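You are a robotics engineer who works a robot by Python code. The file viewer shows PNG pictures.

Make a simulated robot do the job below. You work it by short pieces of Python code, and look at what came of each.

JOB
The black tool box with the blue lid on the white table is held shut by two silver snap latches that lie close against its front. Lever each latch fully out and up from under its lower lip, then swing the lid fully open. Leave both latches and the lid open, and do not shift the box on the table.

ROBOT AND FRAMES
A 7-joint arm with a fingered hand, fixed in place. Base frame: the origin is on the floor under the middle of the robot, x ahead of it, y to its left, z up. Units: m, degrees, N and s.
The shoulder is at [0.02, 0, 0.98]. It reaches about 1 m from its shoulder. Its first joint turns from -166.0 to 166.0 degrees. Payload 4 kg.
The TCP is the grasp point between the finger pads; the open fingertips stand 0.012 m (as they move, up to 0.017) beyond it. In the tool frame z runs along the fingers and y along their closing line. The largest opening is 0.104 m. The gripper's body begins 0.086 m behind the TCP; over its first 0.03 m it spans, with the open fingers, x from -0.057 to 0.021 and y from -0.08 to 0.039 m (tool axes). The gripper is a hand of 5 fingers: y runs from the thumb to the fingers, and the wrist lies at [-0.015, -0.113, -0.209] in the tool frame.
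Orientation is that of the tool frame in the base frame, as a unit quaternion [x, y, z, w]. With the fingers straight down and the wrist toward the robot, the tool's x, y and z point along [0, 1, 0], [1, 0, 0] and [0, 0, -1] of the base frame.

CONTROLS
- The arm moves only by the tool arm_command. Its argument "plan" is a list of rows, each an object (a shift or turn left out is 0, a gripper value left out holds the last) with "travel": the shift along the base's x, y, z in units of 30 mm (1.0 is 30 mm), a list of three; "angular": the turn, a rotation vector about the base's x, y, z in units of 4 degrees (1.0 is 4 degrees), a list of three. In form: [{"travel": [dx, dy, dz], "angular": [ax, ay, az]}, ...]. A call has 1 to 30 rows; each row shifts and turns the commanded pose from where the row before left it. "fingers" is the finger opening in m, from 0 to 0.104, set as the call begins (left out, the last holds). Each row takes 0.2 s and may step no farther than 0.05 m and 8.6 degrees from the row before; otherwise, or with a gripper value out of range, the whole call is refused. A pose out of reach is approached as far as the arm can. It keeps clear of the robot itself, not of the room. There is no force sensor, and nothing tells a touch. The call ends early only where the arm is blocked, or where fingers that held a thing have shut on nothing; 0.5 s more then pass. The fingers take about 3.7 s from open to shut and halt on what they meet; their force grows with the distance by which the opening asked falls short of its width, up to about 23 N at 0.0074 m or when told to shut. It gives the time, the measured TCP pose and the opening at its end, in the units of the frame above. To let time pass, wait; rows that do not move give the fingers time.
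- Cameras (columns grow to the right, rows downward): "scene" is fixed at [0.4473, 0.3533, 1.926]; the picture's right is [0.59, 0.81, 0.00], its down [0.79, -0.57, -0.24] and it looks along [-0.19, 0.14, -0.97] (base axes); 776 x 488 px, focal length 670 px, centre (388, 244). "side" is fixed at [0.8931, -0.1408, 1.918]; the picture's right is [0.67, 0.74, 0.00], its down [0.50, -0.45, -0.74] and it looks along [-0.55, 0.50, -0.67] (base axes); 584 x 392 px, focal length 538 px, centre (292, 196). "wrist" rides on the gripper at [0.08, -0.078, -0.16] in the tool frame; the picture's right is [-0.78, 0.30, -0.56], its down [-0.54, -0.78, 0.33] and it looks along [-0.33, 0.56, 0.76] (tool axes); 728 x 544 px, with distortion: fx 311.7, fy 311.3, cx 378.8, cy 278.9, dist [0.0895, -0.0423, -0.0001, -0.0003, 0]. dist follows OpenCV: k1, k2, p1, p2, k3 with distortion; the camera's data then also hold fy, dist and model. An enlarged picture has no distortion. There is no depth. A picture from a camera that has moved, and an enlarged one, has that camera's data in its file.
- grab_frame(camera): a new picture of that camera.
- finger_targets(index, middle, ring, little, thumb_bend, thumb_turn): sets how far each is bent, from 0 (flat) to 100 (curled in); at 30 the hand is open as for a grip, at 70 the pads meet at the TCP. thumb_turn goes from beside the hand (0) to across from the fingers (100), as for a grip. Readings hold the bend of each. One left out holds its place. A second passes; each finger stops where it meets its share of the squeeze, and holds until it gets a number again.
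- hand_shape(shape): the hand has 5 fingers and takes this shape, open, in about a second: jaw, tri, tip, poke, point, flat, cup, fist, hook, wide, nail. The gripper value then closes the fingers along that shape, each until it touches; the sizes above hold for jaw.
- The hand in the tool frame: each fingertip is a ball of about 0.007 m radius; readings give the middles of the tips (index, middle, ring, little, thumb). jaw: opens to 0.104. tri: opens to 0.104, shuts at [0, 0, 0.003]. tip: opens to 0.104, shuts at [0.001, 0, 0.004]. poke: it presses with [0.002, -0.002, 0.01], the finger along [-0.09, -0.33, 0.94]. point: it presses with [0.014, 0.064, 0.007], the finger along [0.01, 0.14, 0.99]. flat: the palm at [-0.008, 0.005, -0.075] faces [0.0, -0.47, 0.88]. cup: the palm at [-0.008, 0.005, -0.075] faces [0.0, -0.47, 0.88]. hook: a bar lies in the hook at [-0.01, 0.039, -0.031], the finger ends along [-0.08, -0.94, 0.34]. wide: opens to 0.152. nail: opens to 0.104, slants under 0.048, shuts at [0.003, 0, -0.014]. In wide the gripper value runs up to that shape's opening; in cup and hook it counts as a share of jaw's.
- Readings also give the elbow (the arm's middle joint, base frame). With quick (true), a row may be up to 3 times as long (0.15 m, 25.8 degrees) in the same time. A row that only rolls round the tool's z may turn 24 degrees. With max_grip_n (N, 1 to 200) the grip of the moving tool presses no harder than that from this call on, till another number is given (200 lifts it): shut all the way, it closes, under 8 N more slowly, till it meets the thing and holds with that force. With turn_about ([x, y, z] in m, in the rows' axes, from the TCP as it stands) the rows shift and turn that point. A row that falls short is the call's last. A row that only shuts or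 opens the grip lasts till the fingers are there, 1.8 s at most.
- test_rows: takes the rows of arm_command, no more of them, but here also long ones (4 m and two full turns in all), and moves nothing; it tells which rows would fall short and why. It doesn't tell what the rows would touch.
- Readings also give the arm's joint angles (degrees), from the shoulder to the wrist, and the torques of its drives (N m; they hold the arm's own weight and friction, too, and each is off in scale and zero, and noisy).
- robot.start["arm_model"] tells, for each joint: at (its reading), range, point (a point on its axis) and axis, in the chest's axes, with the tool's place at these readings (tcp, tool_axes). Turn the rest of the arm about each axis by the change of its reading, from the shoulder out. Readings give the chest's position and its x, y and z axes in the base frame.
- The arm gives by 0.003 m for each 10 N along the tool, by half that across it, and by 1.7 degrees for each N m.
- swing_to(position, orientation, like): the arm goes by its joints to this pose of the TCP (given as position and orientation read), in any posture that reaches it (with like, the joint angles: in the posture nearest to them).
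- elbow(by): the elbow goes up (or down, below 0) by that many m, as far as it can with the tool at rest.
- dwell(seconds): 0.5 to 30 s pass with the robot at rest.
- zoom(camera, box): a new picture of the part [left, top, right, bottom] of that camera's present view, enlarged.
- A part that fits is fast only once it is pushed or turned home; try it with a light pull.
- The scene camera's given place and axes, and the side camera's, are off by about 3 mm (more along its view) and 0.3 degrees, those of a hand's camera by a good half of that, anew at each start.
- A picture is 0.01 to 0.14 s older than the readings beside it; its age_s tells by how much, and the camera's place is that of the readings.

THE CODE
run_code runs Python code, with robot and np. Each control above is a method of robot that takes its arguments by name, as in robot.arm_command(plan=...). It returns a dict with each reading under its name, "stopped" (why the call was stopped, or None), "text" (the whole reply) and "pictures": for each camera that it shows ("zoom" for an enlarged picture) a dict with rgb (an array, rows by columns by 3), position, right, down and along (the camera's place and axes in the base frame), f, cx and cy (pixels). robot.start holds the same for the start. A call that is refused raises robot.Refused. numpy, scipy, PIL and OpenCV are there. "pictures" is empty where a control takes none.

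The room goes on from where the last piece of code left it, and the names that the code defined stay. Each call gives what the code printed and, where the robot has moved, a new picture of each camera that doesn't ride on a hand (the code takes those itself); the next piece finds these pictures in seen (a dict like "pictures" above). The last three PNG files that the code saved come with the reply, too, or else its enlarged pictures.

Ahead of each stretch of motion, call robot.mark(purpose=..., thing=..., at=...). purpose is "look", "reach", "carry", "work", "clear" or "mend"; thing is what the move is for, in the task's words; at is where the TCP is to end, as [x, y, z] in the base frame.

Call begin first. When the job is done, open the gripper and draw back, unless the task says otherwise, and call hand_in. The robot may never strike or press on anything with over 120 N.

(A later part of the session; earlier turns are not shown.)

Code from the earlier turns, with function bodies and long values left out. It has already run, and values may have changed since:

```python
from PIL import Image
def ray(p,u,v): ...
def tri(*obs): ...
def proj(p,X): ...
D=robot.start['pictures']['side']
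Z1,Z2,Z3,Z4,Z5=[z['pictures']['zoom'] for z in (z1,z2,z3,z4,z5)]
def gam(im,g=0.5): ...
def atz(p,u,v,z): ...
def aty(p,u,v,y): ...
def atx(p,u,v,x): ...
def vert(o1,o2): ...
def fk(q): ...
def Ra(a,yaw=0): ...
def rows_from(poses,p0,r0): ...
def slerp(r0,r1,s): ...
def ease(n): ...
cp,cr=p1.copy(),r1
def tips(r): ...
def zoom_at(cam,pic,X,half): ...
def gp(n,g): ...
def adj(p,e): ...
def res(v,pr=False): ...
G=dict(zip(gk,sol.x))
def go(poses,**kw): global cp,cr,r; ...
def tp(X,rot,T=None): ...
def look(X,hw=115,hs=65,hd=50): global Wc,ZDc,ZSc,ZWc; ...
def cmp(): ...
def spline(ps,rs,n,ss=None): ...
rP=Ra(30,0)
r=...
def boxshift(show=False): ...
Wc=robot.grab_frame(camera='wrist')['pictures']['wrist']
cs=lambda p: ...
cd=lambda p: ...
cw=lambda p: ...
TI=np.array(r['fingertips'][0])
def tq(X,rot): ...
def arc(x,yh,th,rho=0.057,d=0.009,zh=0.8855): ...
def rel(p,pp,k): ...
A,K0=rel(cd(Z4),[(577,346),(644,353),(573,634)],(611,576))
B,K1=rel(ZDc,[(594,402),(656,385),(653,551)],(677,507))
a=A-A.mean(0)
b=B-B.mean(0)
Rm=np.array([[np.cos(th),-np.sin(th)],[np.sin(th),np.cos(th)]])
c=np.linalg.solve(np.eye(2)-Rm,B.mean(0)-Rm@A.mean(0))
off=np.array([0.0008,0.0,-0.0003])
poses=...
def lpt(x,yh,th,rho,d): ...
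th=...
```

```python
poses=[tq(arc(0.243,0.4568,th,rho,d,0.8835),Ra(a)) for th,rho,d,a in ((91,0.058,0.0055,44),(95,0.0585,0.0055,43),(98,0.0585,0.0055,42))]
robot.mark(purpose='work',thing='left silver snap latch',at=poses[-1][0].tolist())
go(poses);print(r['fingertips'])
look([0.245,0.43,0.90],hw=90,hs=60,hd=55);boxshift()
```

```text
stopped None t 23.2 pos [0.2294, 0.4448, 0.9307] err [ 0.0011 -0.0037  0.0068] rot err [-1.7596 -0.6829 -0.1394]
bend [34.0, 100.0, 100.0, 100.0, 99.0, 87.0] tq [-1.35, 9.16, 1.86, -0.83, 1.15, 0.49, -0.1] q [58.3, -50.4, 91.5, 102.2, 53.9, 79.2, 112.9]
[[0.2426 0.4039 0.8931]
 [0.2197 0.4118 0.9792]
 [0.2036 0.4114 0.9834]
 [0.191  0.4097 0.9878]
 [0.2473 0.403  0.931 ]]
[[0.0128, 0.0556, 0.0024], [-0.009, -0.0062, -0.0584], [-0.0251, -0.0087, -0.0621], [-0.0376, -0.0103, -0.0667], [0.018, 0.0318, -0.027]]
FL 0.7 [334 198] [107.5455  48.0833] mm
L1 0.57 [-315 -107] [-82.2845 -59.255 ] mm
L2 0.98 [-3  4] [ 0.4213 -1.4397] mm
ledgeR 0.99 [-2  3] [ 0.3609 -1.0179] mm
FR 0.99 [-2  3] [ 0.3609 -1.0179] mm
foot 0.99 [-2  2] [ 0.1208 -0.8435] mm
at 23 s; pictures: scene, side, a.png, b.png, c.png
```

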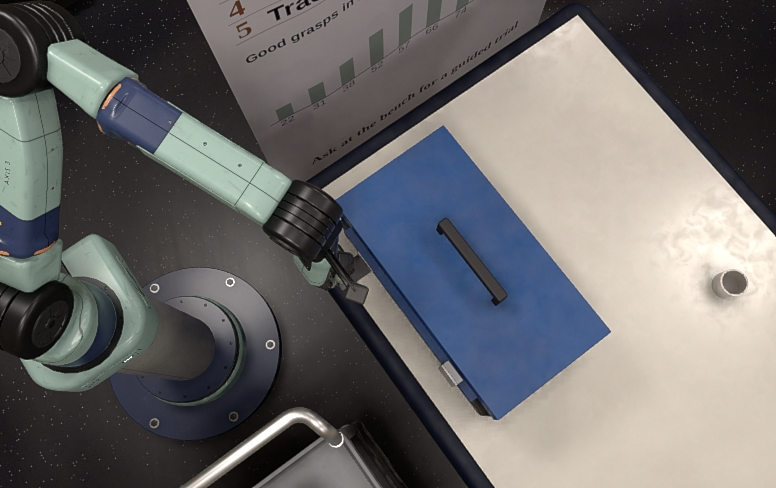

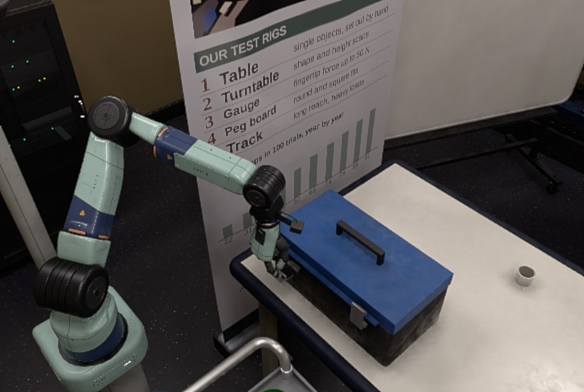

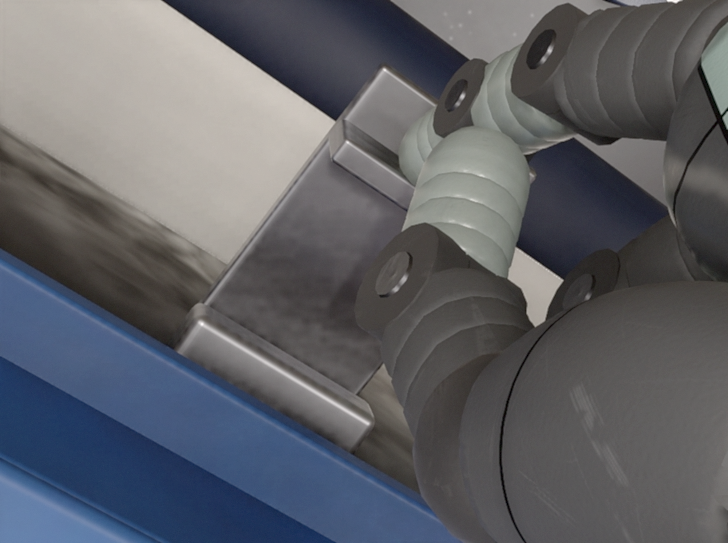

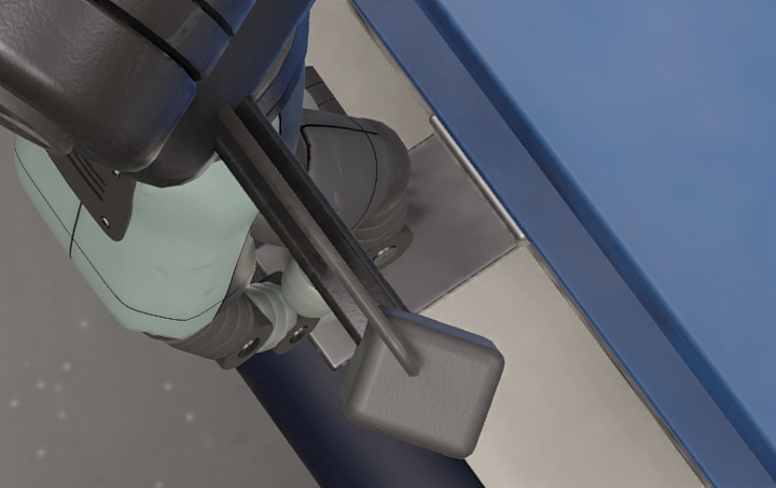

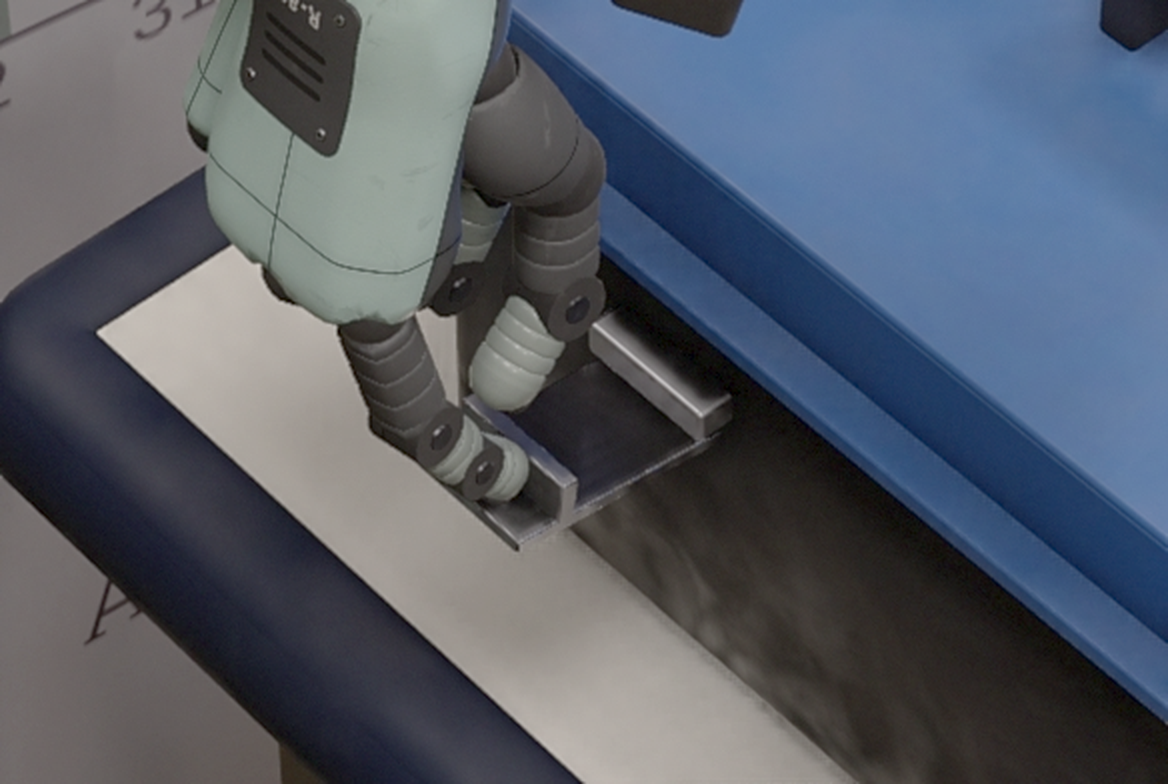

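```python
tc=cp+cr.apply(TI)+off
way=[tc,[0.243,0.398,0.900],[0.255,0.399,0.93],[0.35,0.425,0.972],[0.44,0.451,0.980],[0.4607,0.4555,0.964]]
poses=[tq(p,q) for p,q in spline(way,[cr,Ra(43),Ra(42),Ra(36),Ra(31),rP],16)]
robot.mark(purpose='reach',thing='free lip of the right silver snap latch',at=poses[-1][0].tolist())
go(poses);print(r['fingertips'])
look([0.462,0.455,0.945],hw=70,hs=50,hd=50);boxshift()
for n in ('2TR','2MR'): print(n,proj(ZWc,gp(n,G)+[0.0004,-0.0014,0]))
```

```text
stopped None t 26.8 pos [0.4466, 0.5135, 0.9954] err [ 0.0006 -0.0002 -0.0003] rot err [ 0.1285 -0.1916 -0.1699]
bend [28.0, 100.0, 100.0, 100.0, 99.0, 87.0] tq [0.26, 23.42, -4.55, -4.81, -0.05, -0.13, 0.01] q [105.1, -61.1, 104.2, 45.8, 53.4, 103.8, 118.7]
[[0.4601 0.4586 0.9638]
 [0.4373 0.4896 1.049 ]
 [0.4212 0.4899 1.0534]
 [0.4087 0.489  1.0581]
 [0.4645 0.4724 1.0029]]
[[0.0136, 0.0633, -0.0002], [-0.009, -0.0062, -0.0584], [-0.0251, -0.0087, -0.0621], [-0.0376, -0.0103, -0.0667], [0.018, 0.0318, -0.027]]
FL 0.79 [-7  5] [-0.0573 -2.6035] mm
L1 0.57 [-158 -322] [-105.6934   17.0783] mm
L2 0.65 [-2  5] [ 0.8411 -1.3668] mm
ledgeR 0.99 [-2  3] [ 0.3609 -1.0179] mm
FR 0.99 [-2  3] [ 0.3609 -1.0179] mm
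foot 1.0 [-2  2] [ 0.1208 -0.8435] mm
2TR [303.3317 177.2792]
2MR [230.804  257.7307]
at 27 s; pictures: scene, side, a.png, b.png, c.png
```

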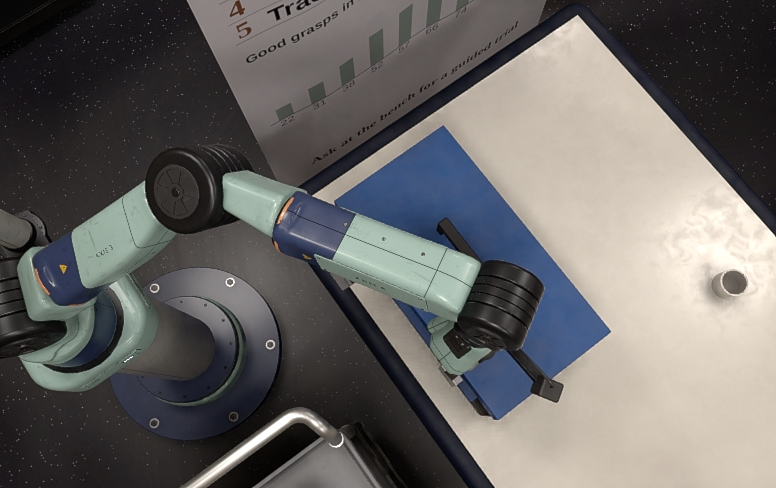

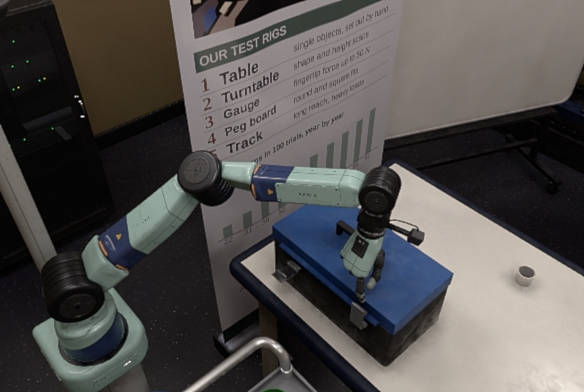

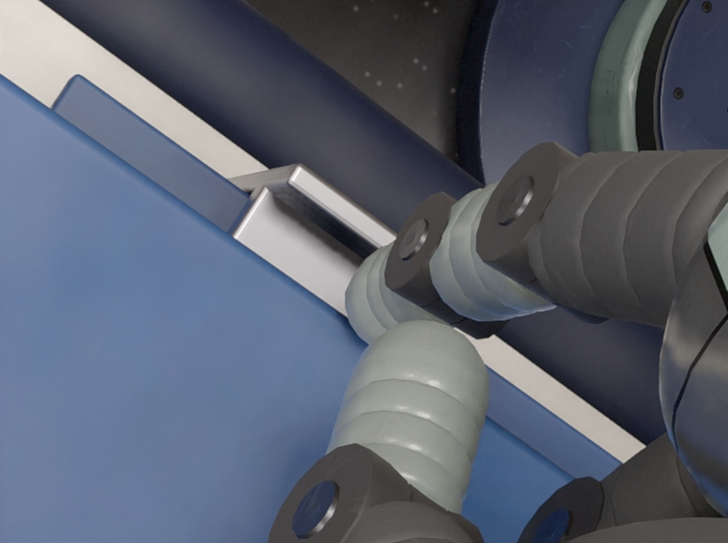

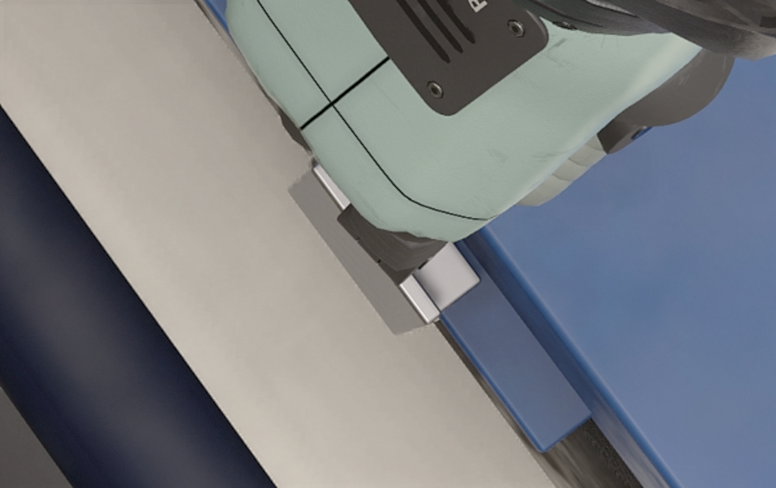

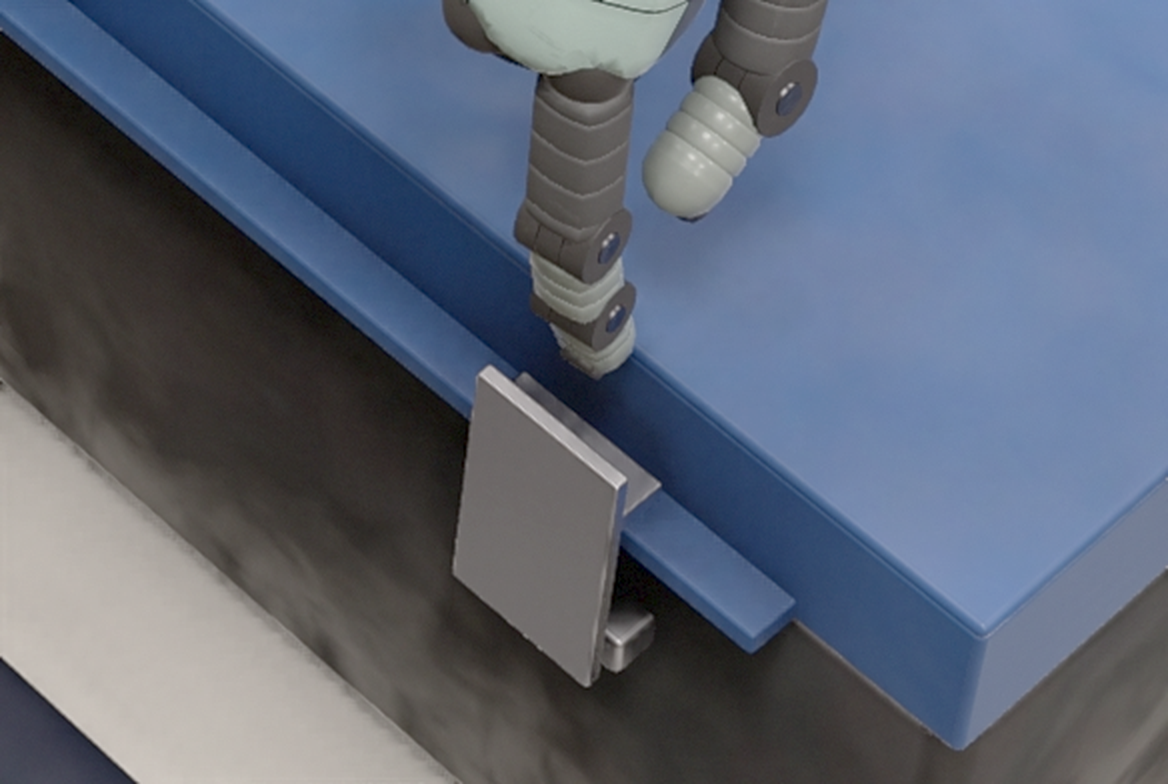

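```python
x2=0.461
poses=[tq([x2,y,z],rP) for y,z in ((0.4537,0.960),(0.4530,0.953),(0.4530,0.947),(0.4527,0.9432))]+[tq(arc(x2,0.448,th),rP) for th in (6,11,17,22)]+[tq(arc(x2,0.4575,28,0.061,0.004,0.8835),Ra(32))]
robot.mark(purpose='work',thing='right silver snap latch',at=poses[-1][0].tolist())
go(poses);print(r['fingertips'])
look([0.462,0.445,0.925],hw=80,hs=55,hd=55);boxshift()
```

```text
stopped None t 29.0 pos [0.4463, 0.4893, 0.9716] err [ 0.     -0.0002 -0.0014] rot err [ 0.0482 -0.2989 -0.2049]
bend [29.0, 100.0, 100.0, 100.0, 99.0, 87.0] tq [-0.41, 22.99, -5.95, -4.32, -0.12, 0.01, -0.03] q [101.4, -60.2, 103.2, 56.7, 53.5, 97.9, 113.3]
[[0.4599 0.4355 0.9383]
 [0.4369 0.4636 1.0243]
 [0.4208 0.4638 1.0287]
 [0.4083 0.4628 1.0334]
 [0.4641 0.448  0.9777]]
[[0.0136, 0.0633, -0.0002], [-0.009, -0.0062, -0.0584], [-0.0251, -0.0087, -0.0621], [-0.0376, -0.0103, -0.0667], [0.018, 0.0318, -0.027]]
FL 0.99 [-7  6] [ 0.1828 -2.778 ] mm
L1 0.66 [-174 -311] [-105.9273   11.2021] mm
L2 0.61 [ 13 -46] [-8.7079 11.2386] mm
ledgeR 0.98 [-2  3] [ 0.3609 -1.0179] mm
FR 0.99 [-2  3] [ 0.3609 -1.0179] mm
foot 1.0 [-2  2] [ 0.1208 -0.8435] mm
at 29 s; pictures: scene, side, a.png, b.png, c.png
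```

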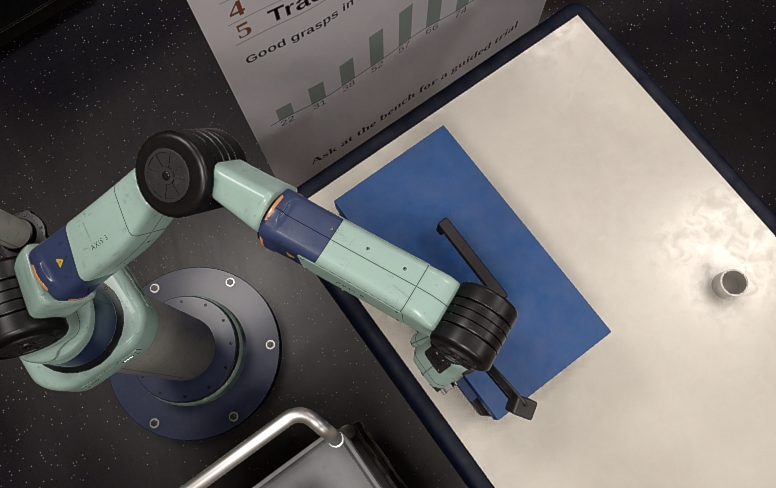

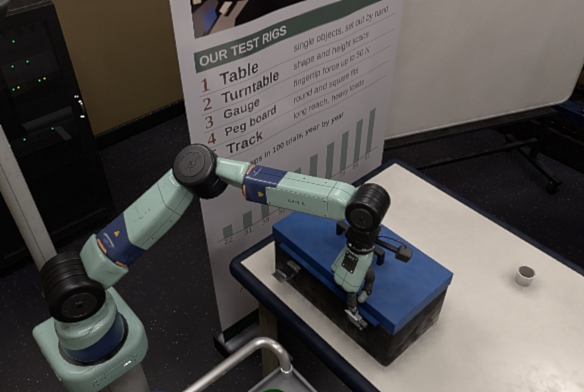

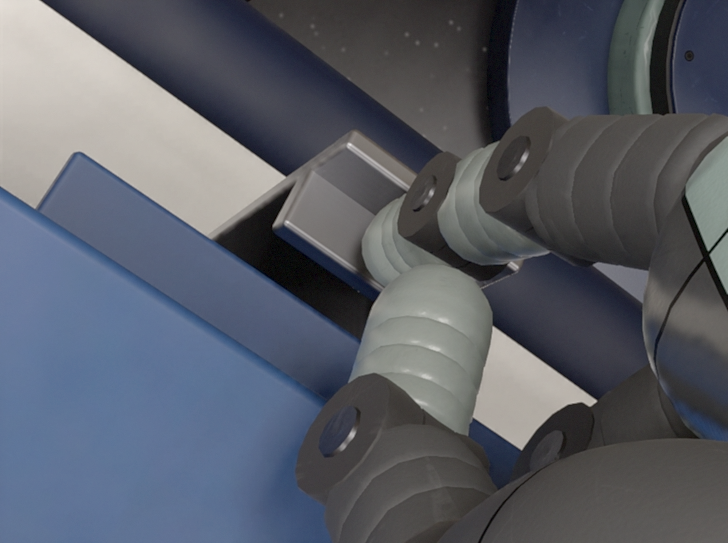

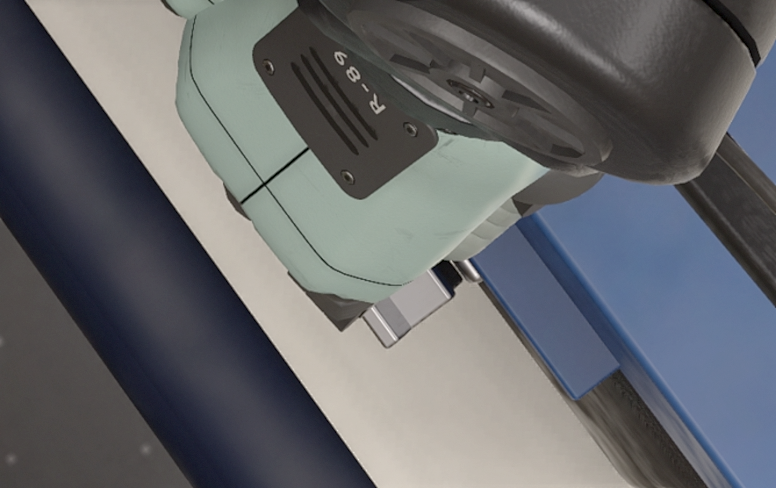

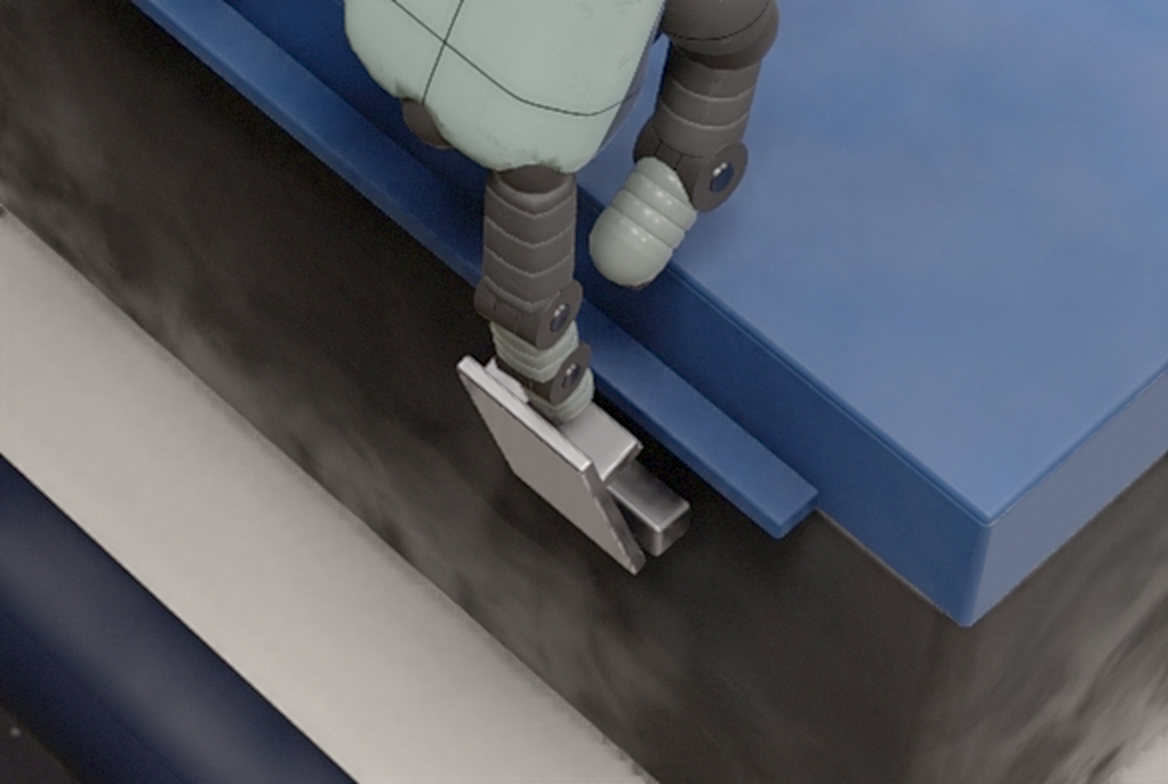

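```python
poses=[tq(arc(x2,0.4572,th,rho,d,0.8835),Ra(a)) for th,rho,d,a in ((36,0.0605,0.004,35),(45,0.060,0.004,38),(54,0.059,0.004,41),(63,0.0585,0.005,43),(72,0.0585,0.005,44.5),(80,0.0585,0.0055,45),(85,0.0585,0.0055,45),(87,0.0585,0.0055,45))]
robot.mark(purpose='work',thing='right silver snap latch',at=poses[-1][0].tolist())
go(poses);print(r['fingertips'])
look([0.462,0.43,0.90],hw=90,hs=60,hd=55);boxshift()
for th in (70,80,90): print(th,2*proj(ZDc,lpt(0.4783,0.458,th,0.060,-0.009)))
```

```text
stopped None t 31.1 pos [0.4469, 0.4482, 0.9382] err [0.0006 0.001  0.0004] rot err [-0.0776 -0.1497  0.062 ]
bend [30.0, 100.0, 100.0, 100.0, 99.0, 87.0] tq [-0.4, 18.53, -5.51, -4.57, 0.09, 0.19, 0.02] q [97.1, -55.0, 104.3, 78.3, 60.6, 83.6, 100.0]
[[0.4614 0.4045 0.8953]
 [0.4378 0.4113 0.9839]
 [0.4217 0.4105 0.9882]
 [0.4092 0.4084 0.9926]
 [0.465  0.4066 0.9349]]
[[0.0143, 0.0613, -0.0005], [-0.009, -0.0062, -0.0584], [-0.0251, -0.0087, -0.0621], [-0.0376, -0.0103, -0.0667], [0.018, 0.0318, -0.027]]
FL 0.99 [-8  6] [ 0.0031 -3.0253] mm
L1 0.65 [-174 -311] [-105.9273   11.2021] mm
L2 0.45 [-268   98] [-24.6237 -83.3836] mm
ledgeR 0.99 [-2  3] [ 0.3609 -1.0179] mm
FR 0.99 [-2  3] [ 0.3609 -1.0179] mm
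foot 0.99 [-2  2] [ 0.1208 -0.8435] mm
70 [525.5508 557.7272]
80 [517.9684 589.6045]
90 [516.5743 616.1275]
at 31 s; pictures: scene, side, a.png, b.png, c.png
```

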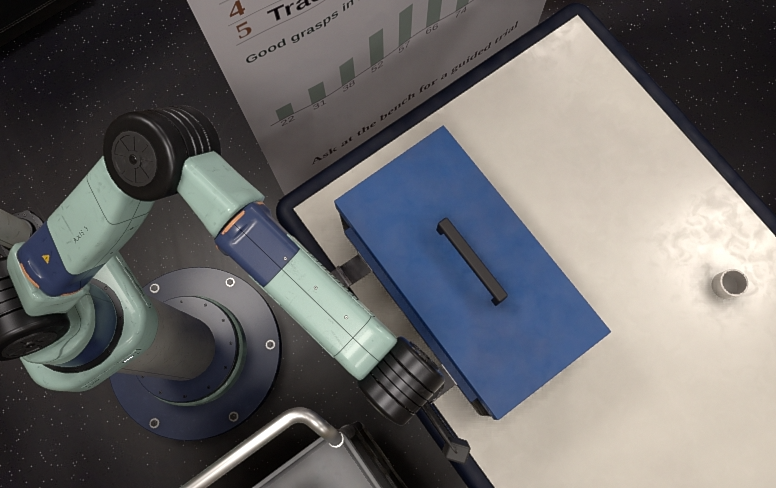

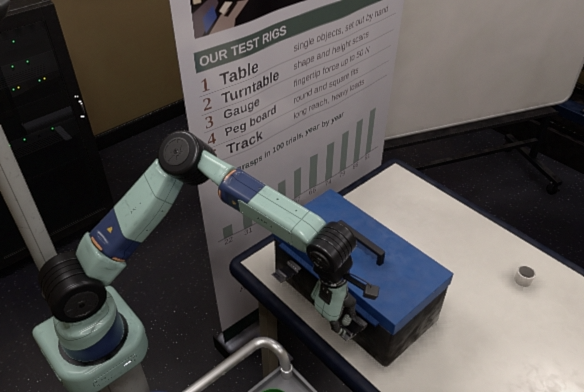

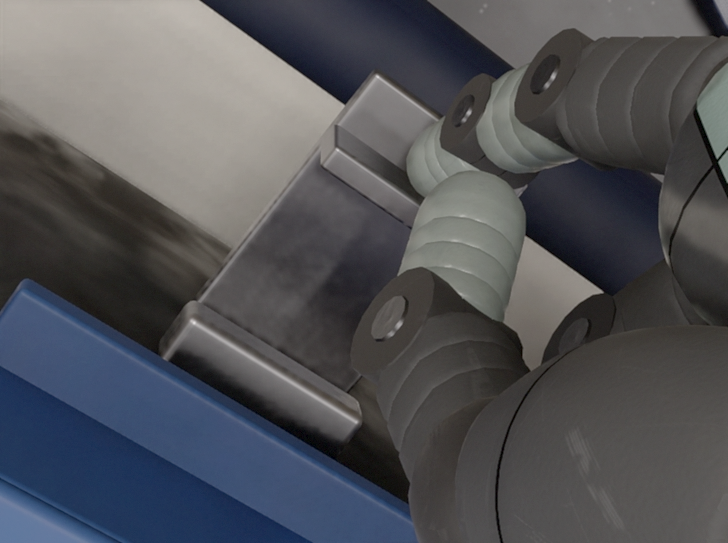

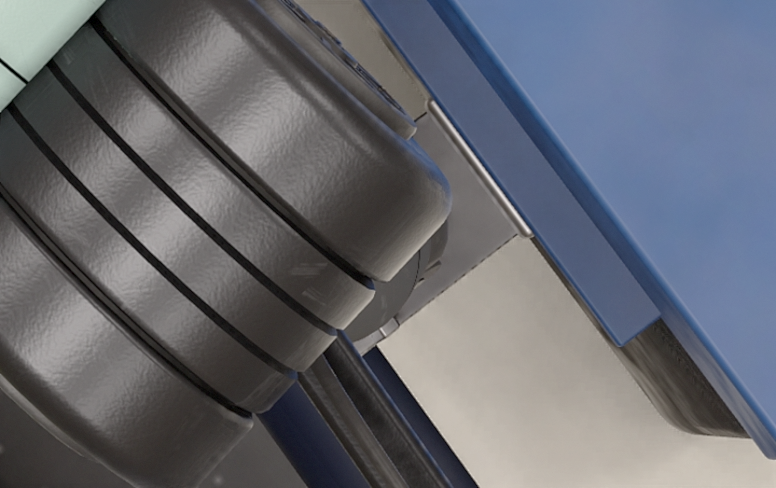

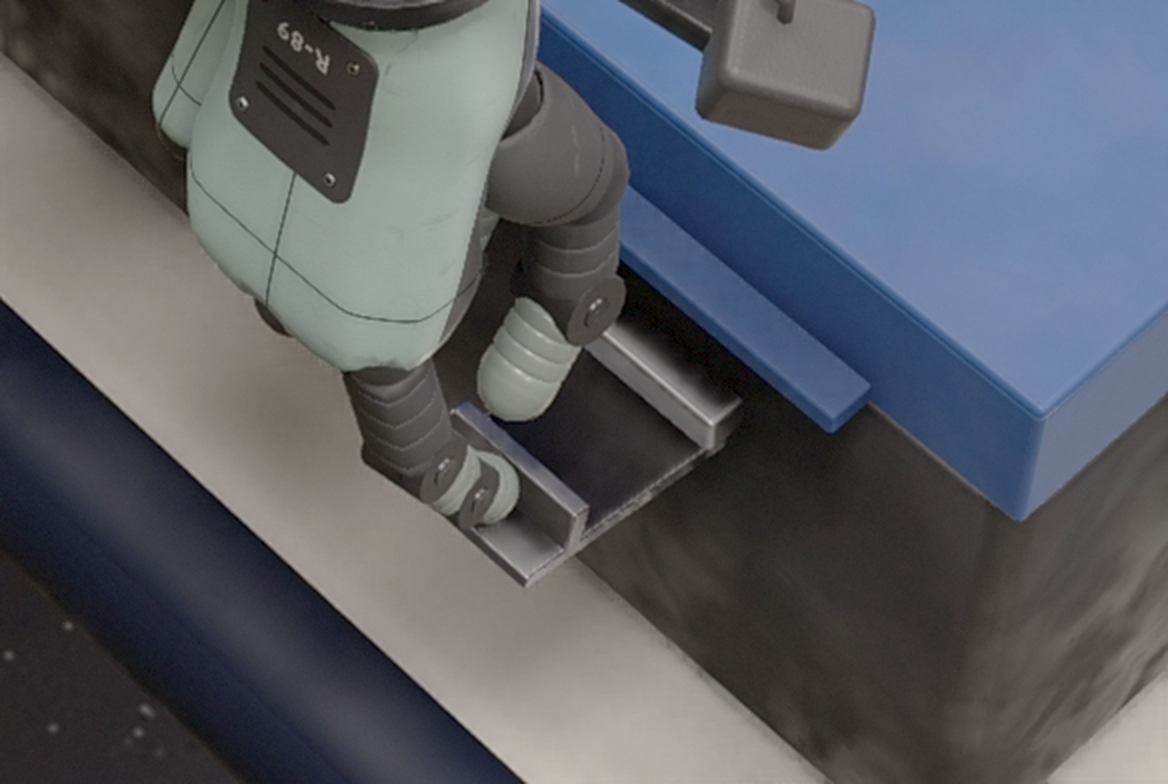

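```python
tc=cp+cr.apply(TI)+off
rQ=Ra(95)
way=[tc,[0.459,0.398,0.915],[0.42,0.405,0.93],[0.365,0.418,0.914],[0.35,0.436,0.906],[0.35,0.4515,0.906]]
poses=[tq(p,q) for p,q in spline(way,[cr,Ra(48),Ra(64),Ra(87),Ra(94),rQ],14)]
rows=rows_from(poses,cp,cr);print(max(np.linalg.norm(x['angular'])*4 for x in rows))
H=np.array([0.675,0.921])
def lidtip(phi,a,s,rad=0.207,n=0.0075,x=0.35):
    f=np.radians(a-105);fd=np.array([np.cos(f),np.sin(f)]);nn=np.array([-np.sin(f),np.cos(f)]);p=np.radians(phi)
    yz=H+rad*np.array([-np.cos(p),np.sin(p)])+s*fd-n*nn
    return tq([x,*yz],Ra(a))
fut=[lidtip(p,95,0.008) for p in range(10,125,10)]
tt=robot.test_rows(plan=rows_from(poses+fut,cp,cr))['text'];print(tt)
if tt.startswith('every'):
    robot.mark(purpose='reach',thing='ledge of the blue lid',at=poses[-1][0].tolist())
    go(poses);print(r['fingertips'])
    look([0.35,0.45,0.915],hw=70,hs=60,hd=55);boxshift()
    print(proj(ZWc,tips(r)[0]),proj(ZWc,[0.38,0.4524,0.9268]),proj(ZWc,[0.38,0.4638,0.958]))
```

```text
5.927121062809318
every row is in reach
fingertips at the last pose, as now bent (base frame): [[0.35, 0.787, 1.097], [0.327, 0.723, 1.159], [0.311, 0.719, 1.161], [0.299, 0.714, 1.162], [0.354, 0.757, 1.124]]
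stopped None t 34.4 pos [0.3347, 0.4475, 0.9719] err [-0.0006 -0.0001 -0.0004] rot err [-0.218   0.0141 -0.3238]
bend [29.0, 100.0, 100.0, 100.0, 99.0, 87.0] tq [-0.49, 12.81, -3.44, -6.28, 0.87, 0.52, -0.01] q [89.2, -33.4, 115.0, 118.7, 104.2, 68.1, 58.8]
[[0.3488 0.4517 0.9105]
 [0.3254 0.3888 0.9732]
 [0.3092 0.385  0.9754]
 [0.2967 0.3804 0.9766]
 [0.3526 0.4231 0.938 ]]
[[0.0141, 0.0615, -0.0009], [-0.009, -0.0062, -0.0584], [-0.0251, -0.0087, -0.0621], [-0.0376, -0.0103, -0.0667], [0.018, 0.0318, -0.027]]
FL 0.99 [-8  6] [ 0.0031 -3.0253] mm
L1 0.66 [-174 -311] [-105.9273   11.2021] mm
L2 0.61 [-144  106] [ -0.424  -54.1068] mm
ledgeR 0.98 [-2  3] [ 0.3609 -1.0179] mm
FR 0.99 [-2  3] [ 0.3609 -1.0179] mm
foot 0.99 [-2  2] [ 0.1208 -0.8435] mm
[376.7831 265.1811] [135.5038 226.1423] [ -9.2477 454.4969]
at 34 s; pictures: scene, side, a.png, b.png, c.png
```

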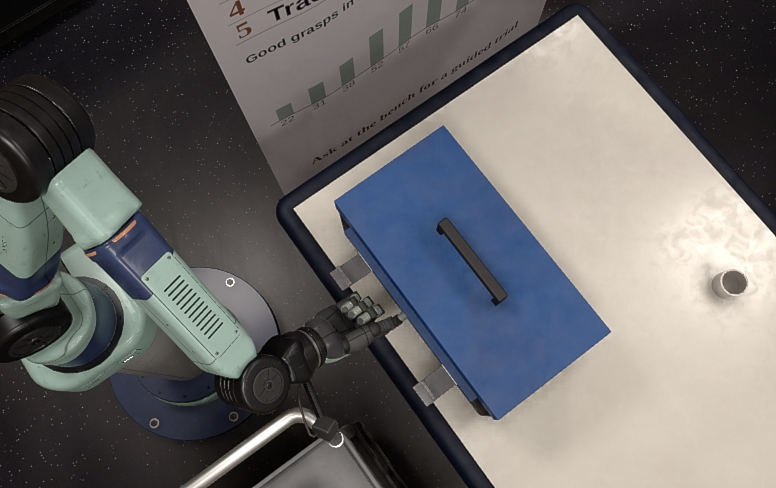

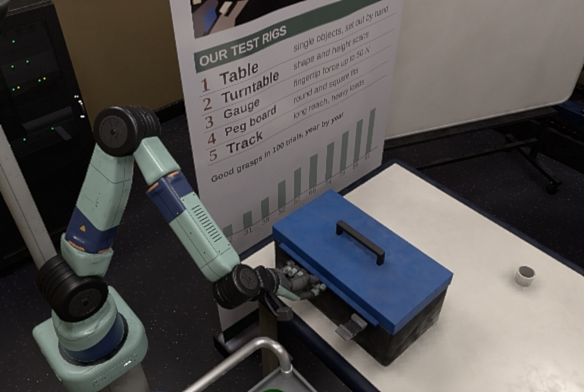

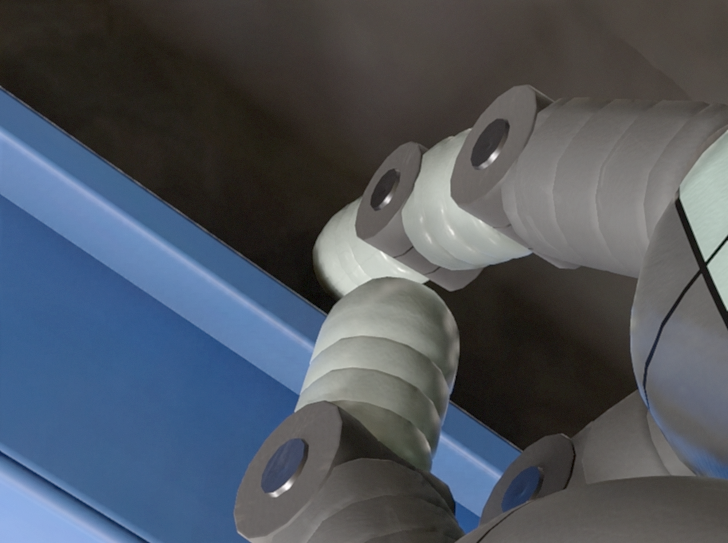

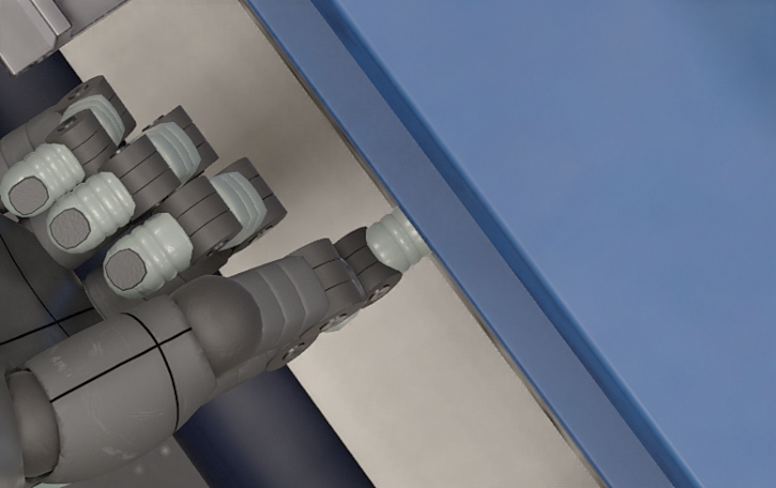

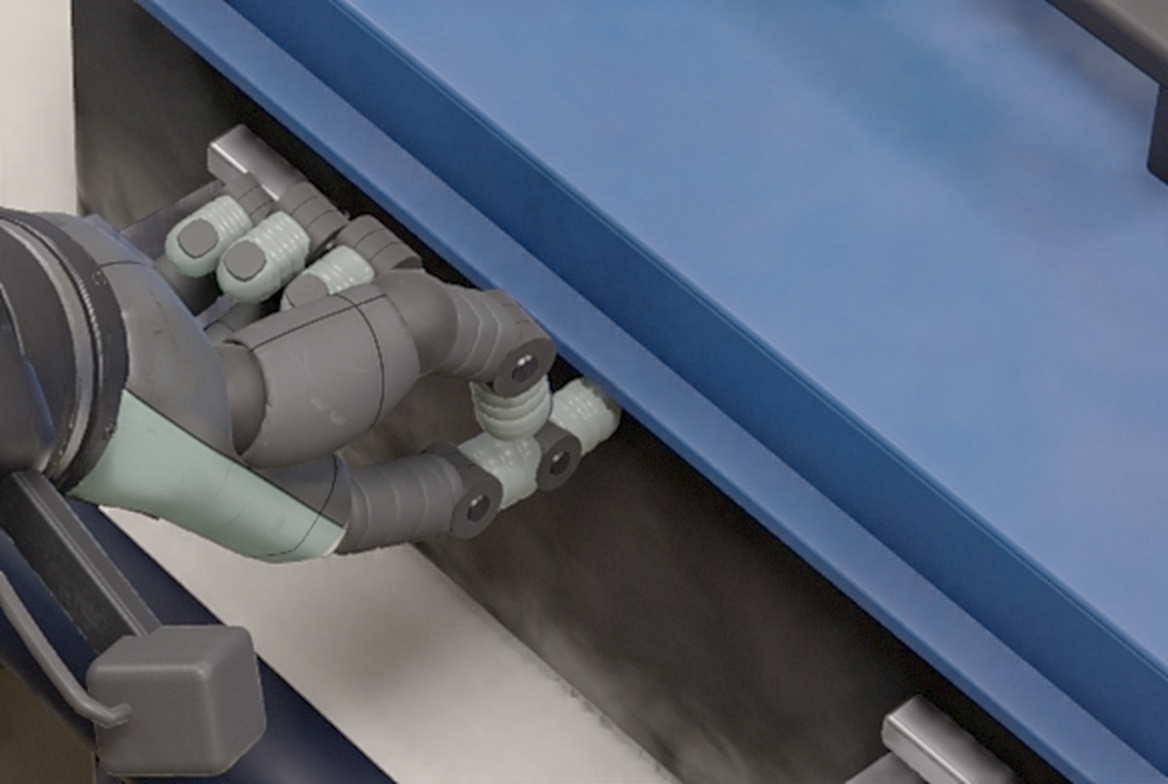

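```python
poses=[tq([0.35,y,z],rQ) for y,z in ((0.4542,0.909),(0.4550,0.917),(0.4560,0.929),(0.4610,0.945),(0.4680,0.962),(0.4765,0.980),(0.4835,0.992))]
robot.mark(purpose='work',thing='blue lid',at=poses[-1][0].tolist())
go(poses);print(r['fingertips'])
look([0.38,0.50,0.97],hw=130,hs=90,hd=120);boxshift()
```

```text
stopped None t 36.3 pos [0.3355, 0.4805, 1.0594] err [0.0002 0.0009 0.0011] rot err [-0.218  -0.1478 -0.3309]
bend [29.0, 100.0, 100.0, 100.0, 99.0, 87.0] tq [-0.06, 11.96, -3.12, -8.4, 1.47, 0.49, -0.16] q [80.1, -26.4, 107.6, 110.3, 93.5, 63.1, 74.7]
[[0.3504 0.4868 0.9993]
 [0.3262 0.4218 1.0607]
 [0.31   0.418  1.0628]
 [0.2975 0.4134 1.064 ]
 [0.3534 0.4561 1.0255]]
[[0.0147, 0.0605, 0.0013], [-0.009, -0.0062, -0.0584], [-0.0251, -0.0087, -0.0621], [-0.0376, -0.0103, -0.0667], [0.018, 0.0318, -0.027]]
FL 0.81 [12 37] [11.039 -3.485] mm
L1 0.63 [-153 -281] [-94.9518  11.1642] mm
L2 0.63 [-144  106] [ -0.424  -54.1068] mm
ledgeR 0.78 [-4  0] [-0.7187 -0.9894] mm
FR 0.87 [ 92 -39] [ 7.1665 29.5588] mm
foot 0.99 [-2  2] [ 0.1208 -0.8435] mm
at 36 s; pictures: scene, side, a.png, b.png, c.png
```

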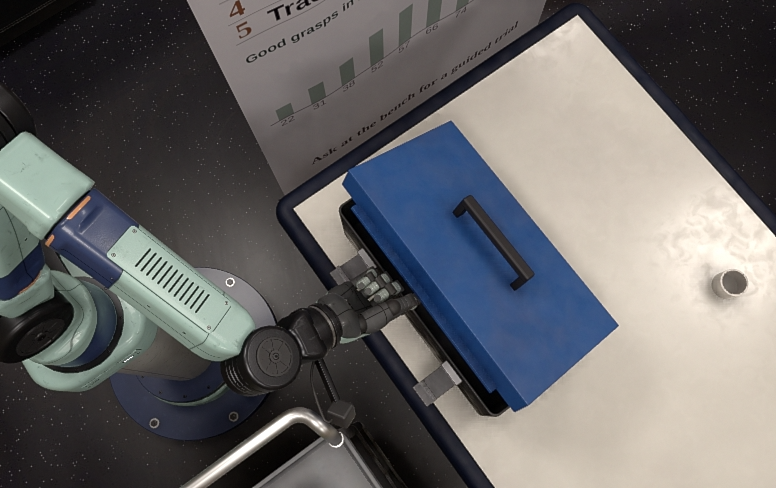

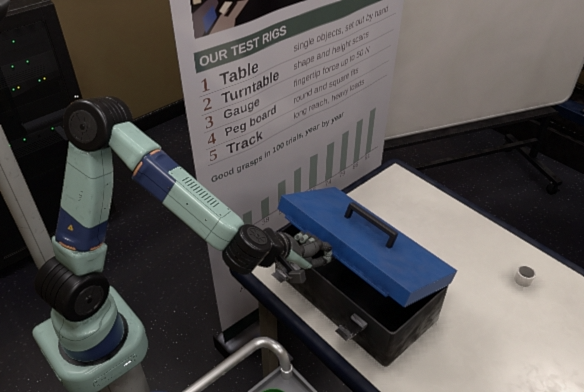

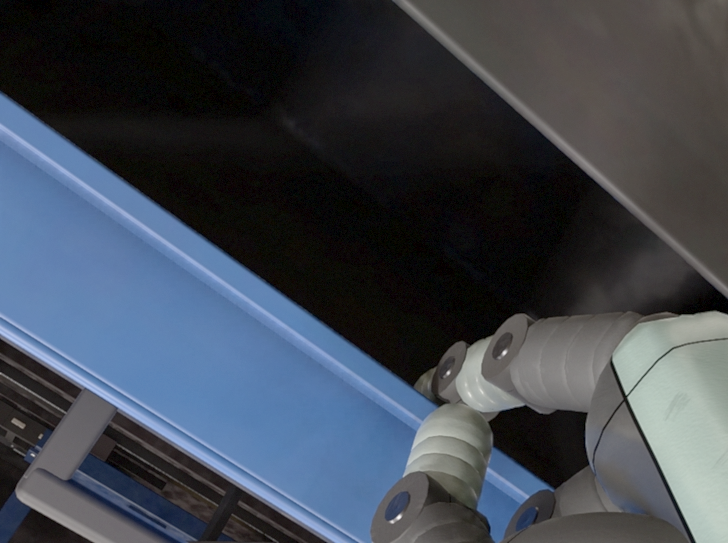

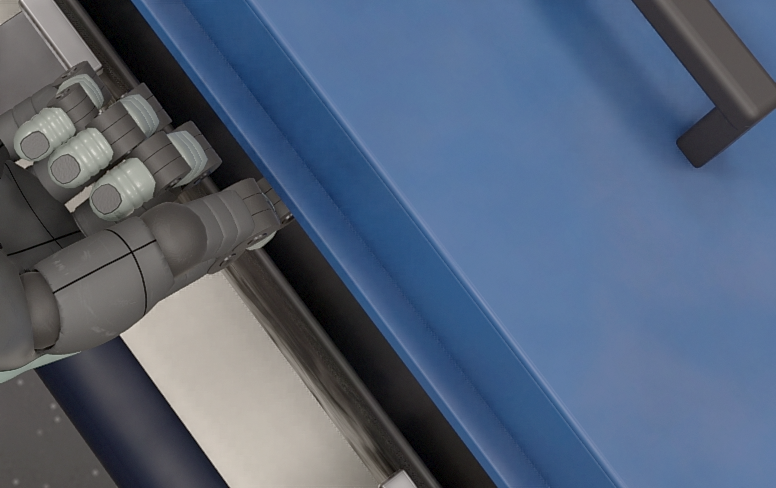

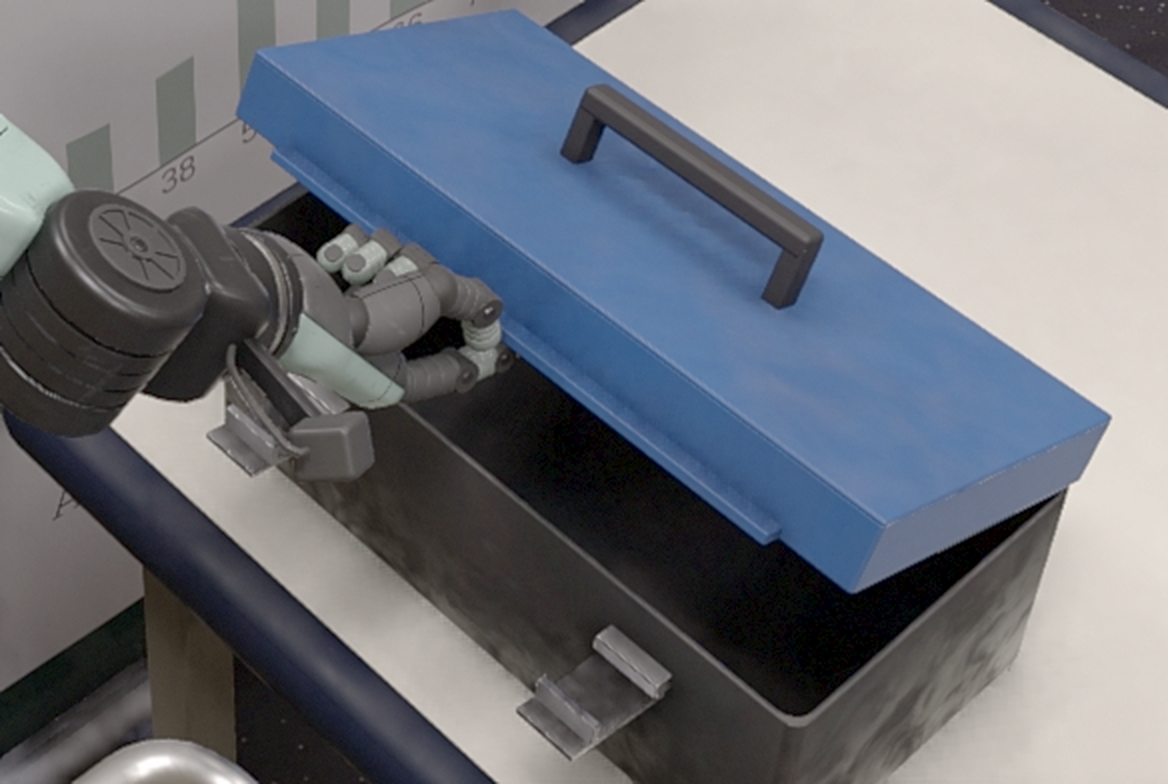

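```python
B=np.array([atx(ZDc,u/2,v/2,0.5485)[1:] for u,v in ((884,524),(853,593),(1111,418),(1079,481))])
A=np.array([atx(cd(Z3),u,v,0.5483)[1:] for u,v in ((347,288),(344,308),(459,193),(453,212))])+[-0.001,0]
print(A,B)
a=A-A.mean(0);b=B-B.mean(0);th=np.arctan2((a[:,0]*b[:,1]-a[:,1]*b[:,0]).sum(),(a*b).sum());Rm=np.array([[np.cos(th),-np.sin(th)],[np.sin(th),np.cos(th)]])
c=np.linalg.solve(np.eye(2)-Rm,B.mean(0)-Rm@A.mean(0));print(np.degrees(th),c)
def inlid(yz,phi,H): 
    p=np.radians(phi);d=np.array(yz)-H;return np.array([d@[-np.cos(p),np.sin(p)],d@[np.sin(p),np.cos(p)]])
print('tip in lid',inlid(tips(r)[0][1:],-np.degrees(th),c),'thumb',inlid(tips(r)[4][1:],-np.degrees(th),c),[inlid(x,-np.degrees(th),c) for x in B])
print('body corner',atx(ZDc,795/2,722/2,0.546))
zq=zoom_at('side',D,[0.36,0.48,1.01],40);Image.fromarray(gam(zq['rgb'],0.55)).resize((1168,784),Image.LANCZOS).save('a.png')
zq=zoom_at('wrist',Wc,[0.355,0.48,1.005],45);Image.fromarray(gam(zq['rgb'],0.55)).save('b.png')
```

```text
[[0.4628 0.9622]
 [0.4661 0.9195]
 [0.6768 0.9561]
 [0.6769 0.919 ]] [[0.4986 1.0392]
 [0.4866 1.0025]
 [0.688  0.9573]
 [0.6747 0.9212]]
-22.459047725459445 [0.6817 0.9185]
tip in lid [0.211  0.0001] thumb [0.2493 0.0127] [array([0.2153, 0.0416]), array([0.2124, 0.003 ]), array([0.009 , 0.0383]), array([ 0.0075, -0.0002])]
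body corner [0.546  0.4674 0.9231]
at 36 s; pictures: a.png, b.png
```

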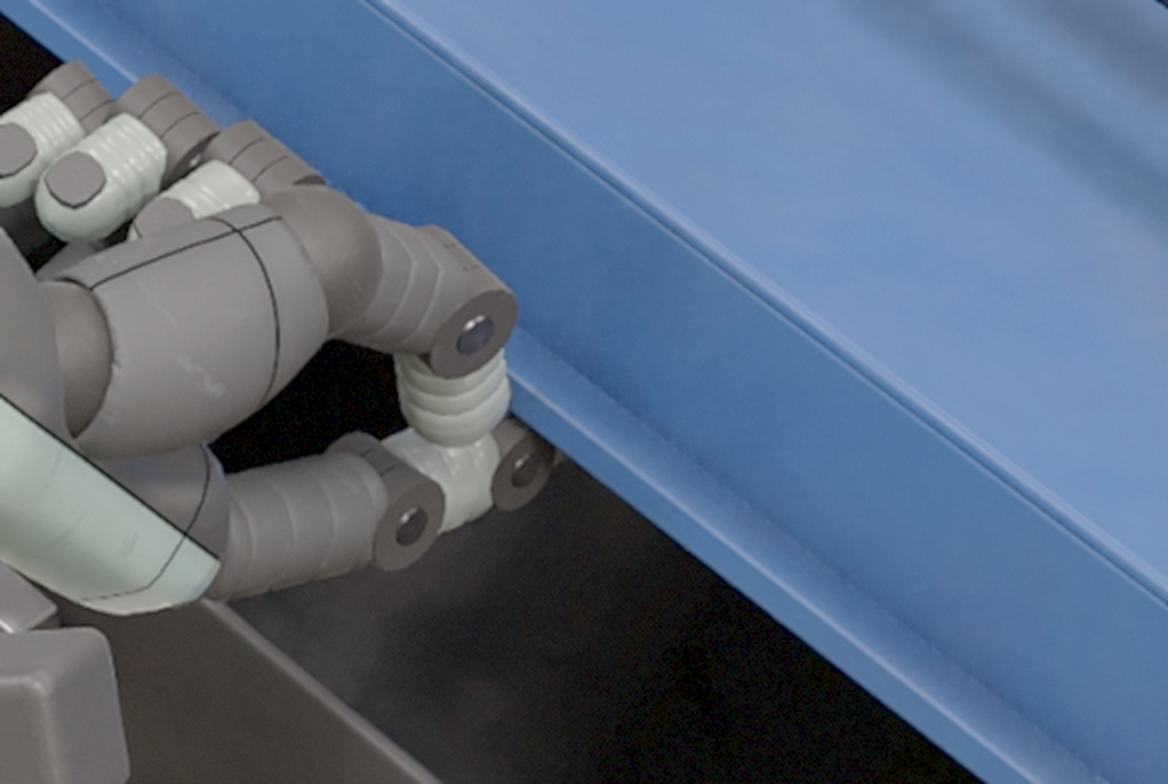

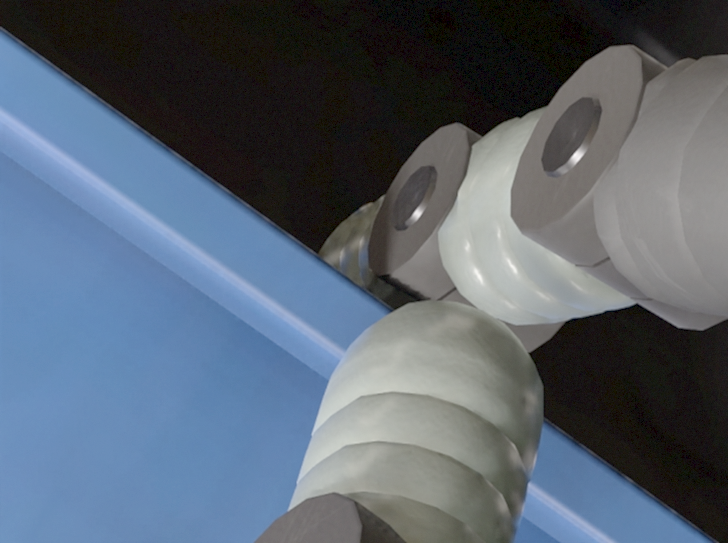

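```python
zs=cs(robot.zoom(camera='scene',box=[470,300,640,430])['pictures']['zoom']);zd=cd(robot.zoom(camera='side',box=[370,255,470,320])['pictures']['zoom']);keep23=(zs,zd)
TI=np.array(r['fingertips'][0]);off=np.array([0,0.0004,0.0004])
H=np.array([0.678,0.920])
def lp(psi,rad,a,x=0.35):
    p=np.radians(psi);return tq([x,H[0]-rad*np.cos(p),H[1]+rad*np.sin(p)],Ra(a))
tc=cp+cr.apply(TI)+off;d=tc[1:]-H;psi0=np.degrees(np.arctan2(d[1],-d[0]));rad0=np.linalg.norm(d);print(psi0,rad0)
poses=[lp(psi0+(60-psi0)*s,rad0+(0.199-rad0)*s,95+3*s) for s in ease(9)]
robot.mark(purpose='work',thing='blue lid',at=poses[-1][0].tolist())
go(poses);print(r['fingertips'])
look([0.38,0.58,1.06],hw=130,hs=110,hd=130);boxshift()
```

```text
22.315021095693933 0.20689453860717627
stopped None t 38.6 pos [0.3343, 0.5679, 1.1519] err [-0.001  -0.0005  0.0002] rot err [ 0.0269  0.1729 -0.1503]
bend [28.0, 100.0, 100.0, 100.0, 99.0, 87.0] tq [-0.69, 13.82, -3.78, -8.68, 1.15, -0.09, -0.1] q [79.3, -29.1, 109.1, 92.9, 91.2, 61.6, 92.2]
[[0.3484 0.5772 1.0901]
 [0.3251 0.5092 1.1499]
 [0.309  0.5053 1.1519]
 [0.2965 0.5005 1.1529]
 [0.3521 0.5456 1.1166]]
[[0.0143, 0.0625, 0.0006], [-0.009, -0.0062, -0.0584], [-0.0251, -0.0087, -0.0621], [-0.0376, -0.0103, -0.0667], [0.018, 0.0318, -0.027]]
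FL 0.8 [20 31] [11.0359 -0.4596] mm
L1 0.63 [-186 -132] [-65.1091 -22.9858] mm
L2 0.63 [-144  106] [ -0.424  -54.1068] mm
ledgeR 0.79 [-4  0] [-0.7187 -0.9894] mm
FR 0.81 [ -6 -13] [-4.1991  0.7832] mm
foot 0.99 [-2  2] [ 0.1208 -0.8435] mm
at 39 s; pictures: scene, side, a.png, b.png, c.png
```

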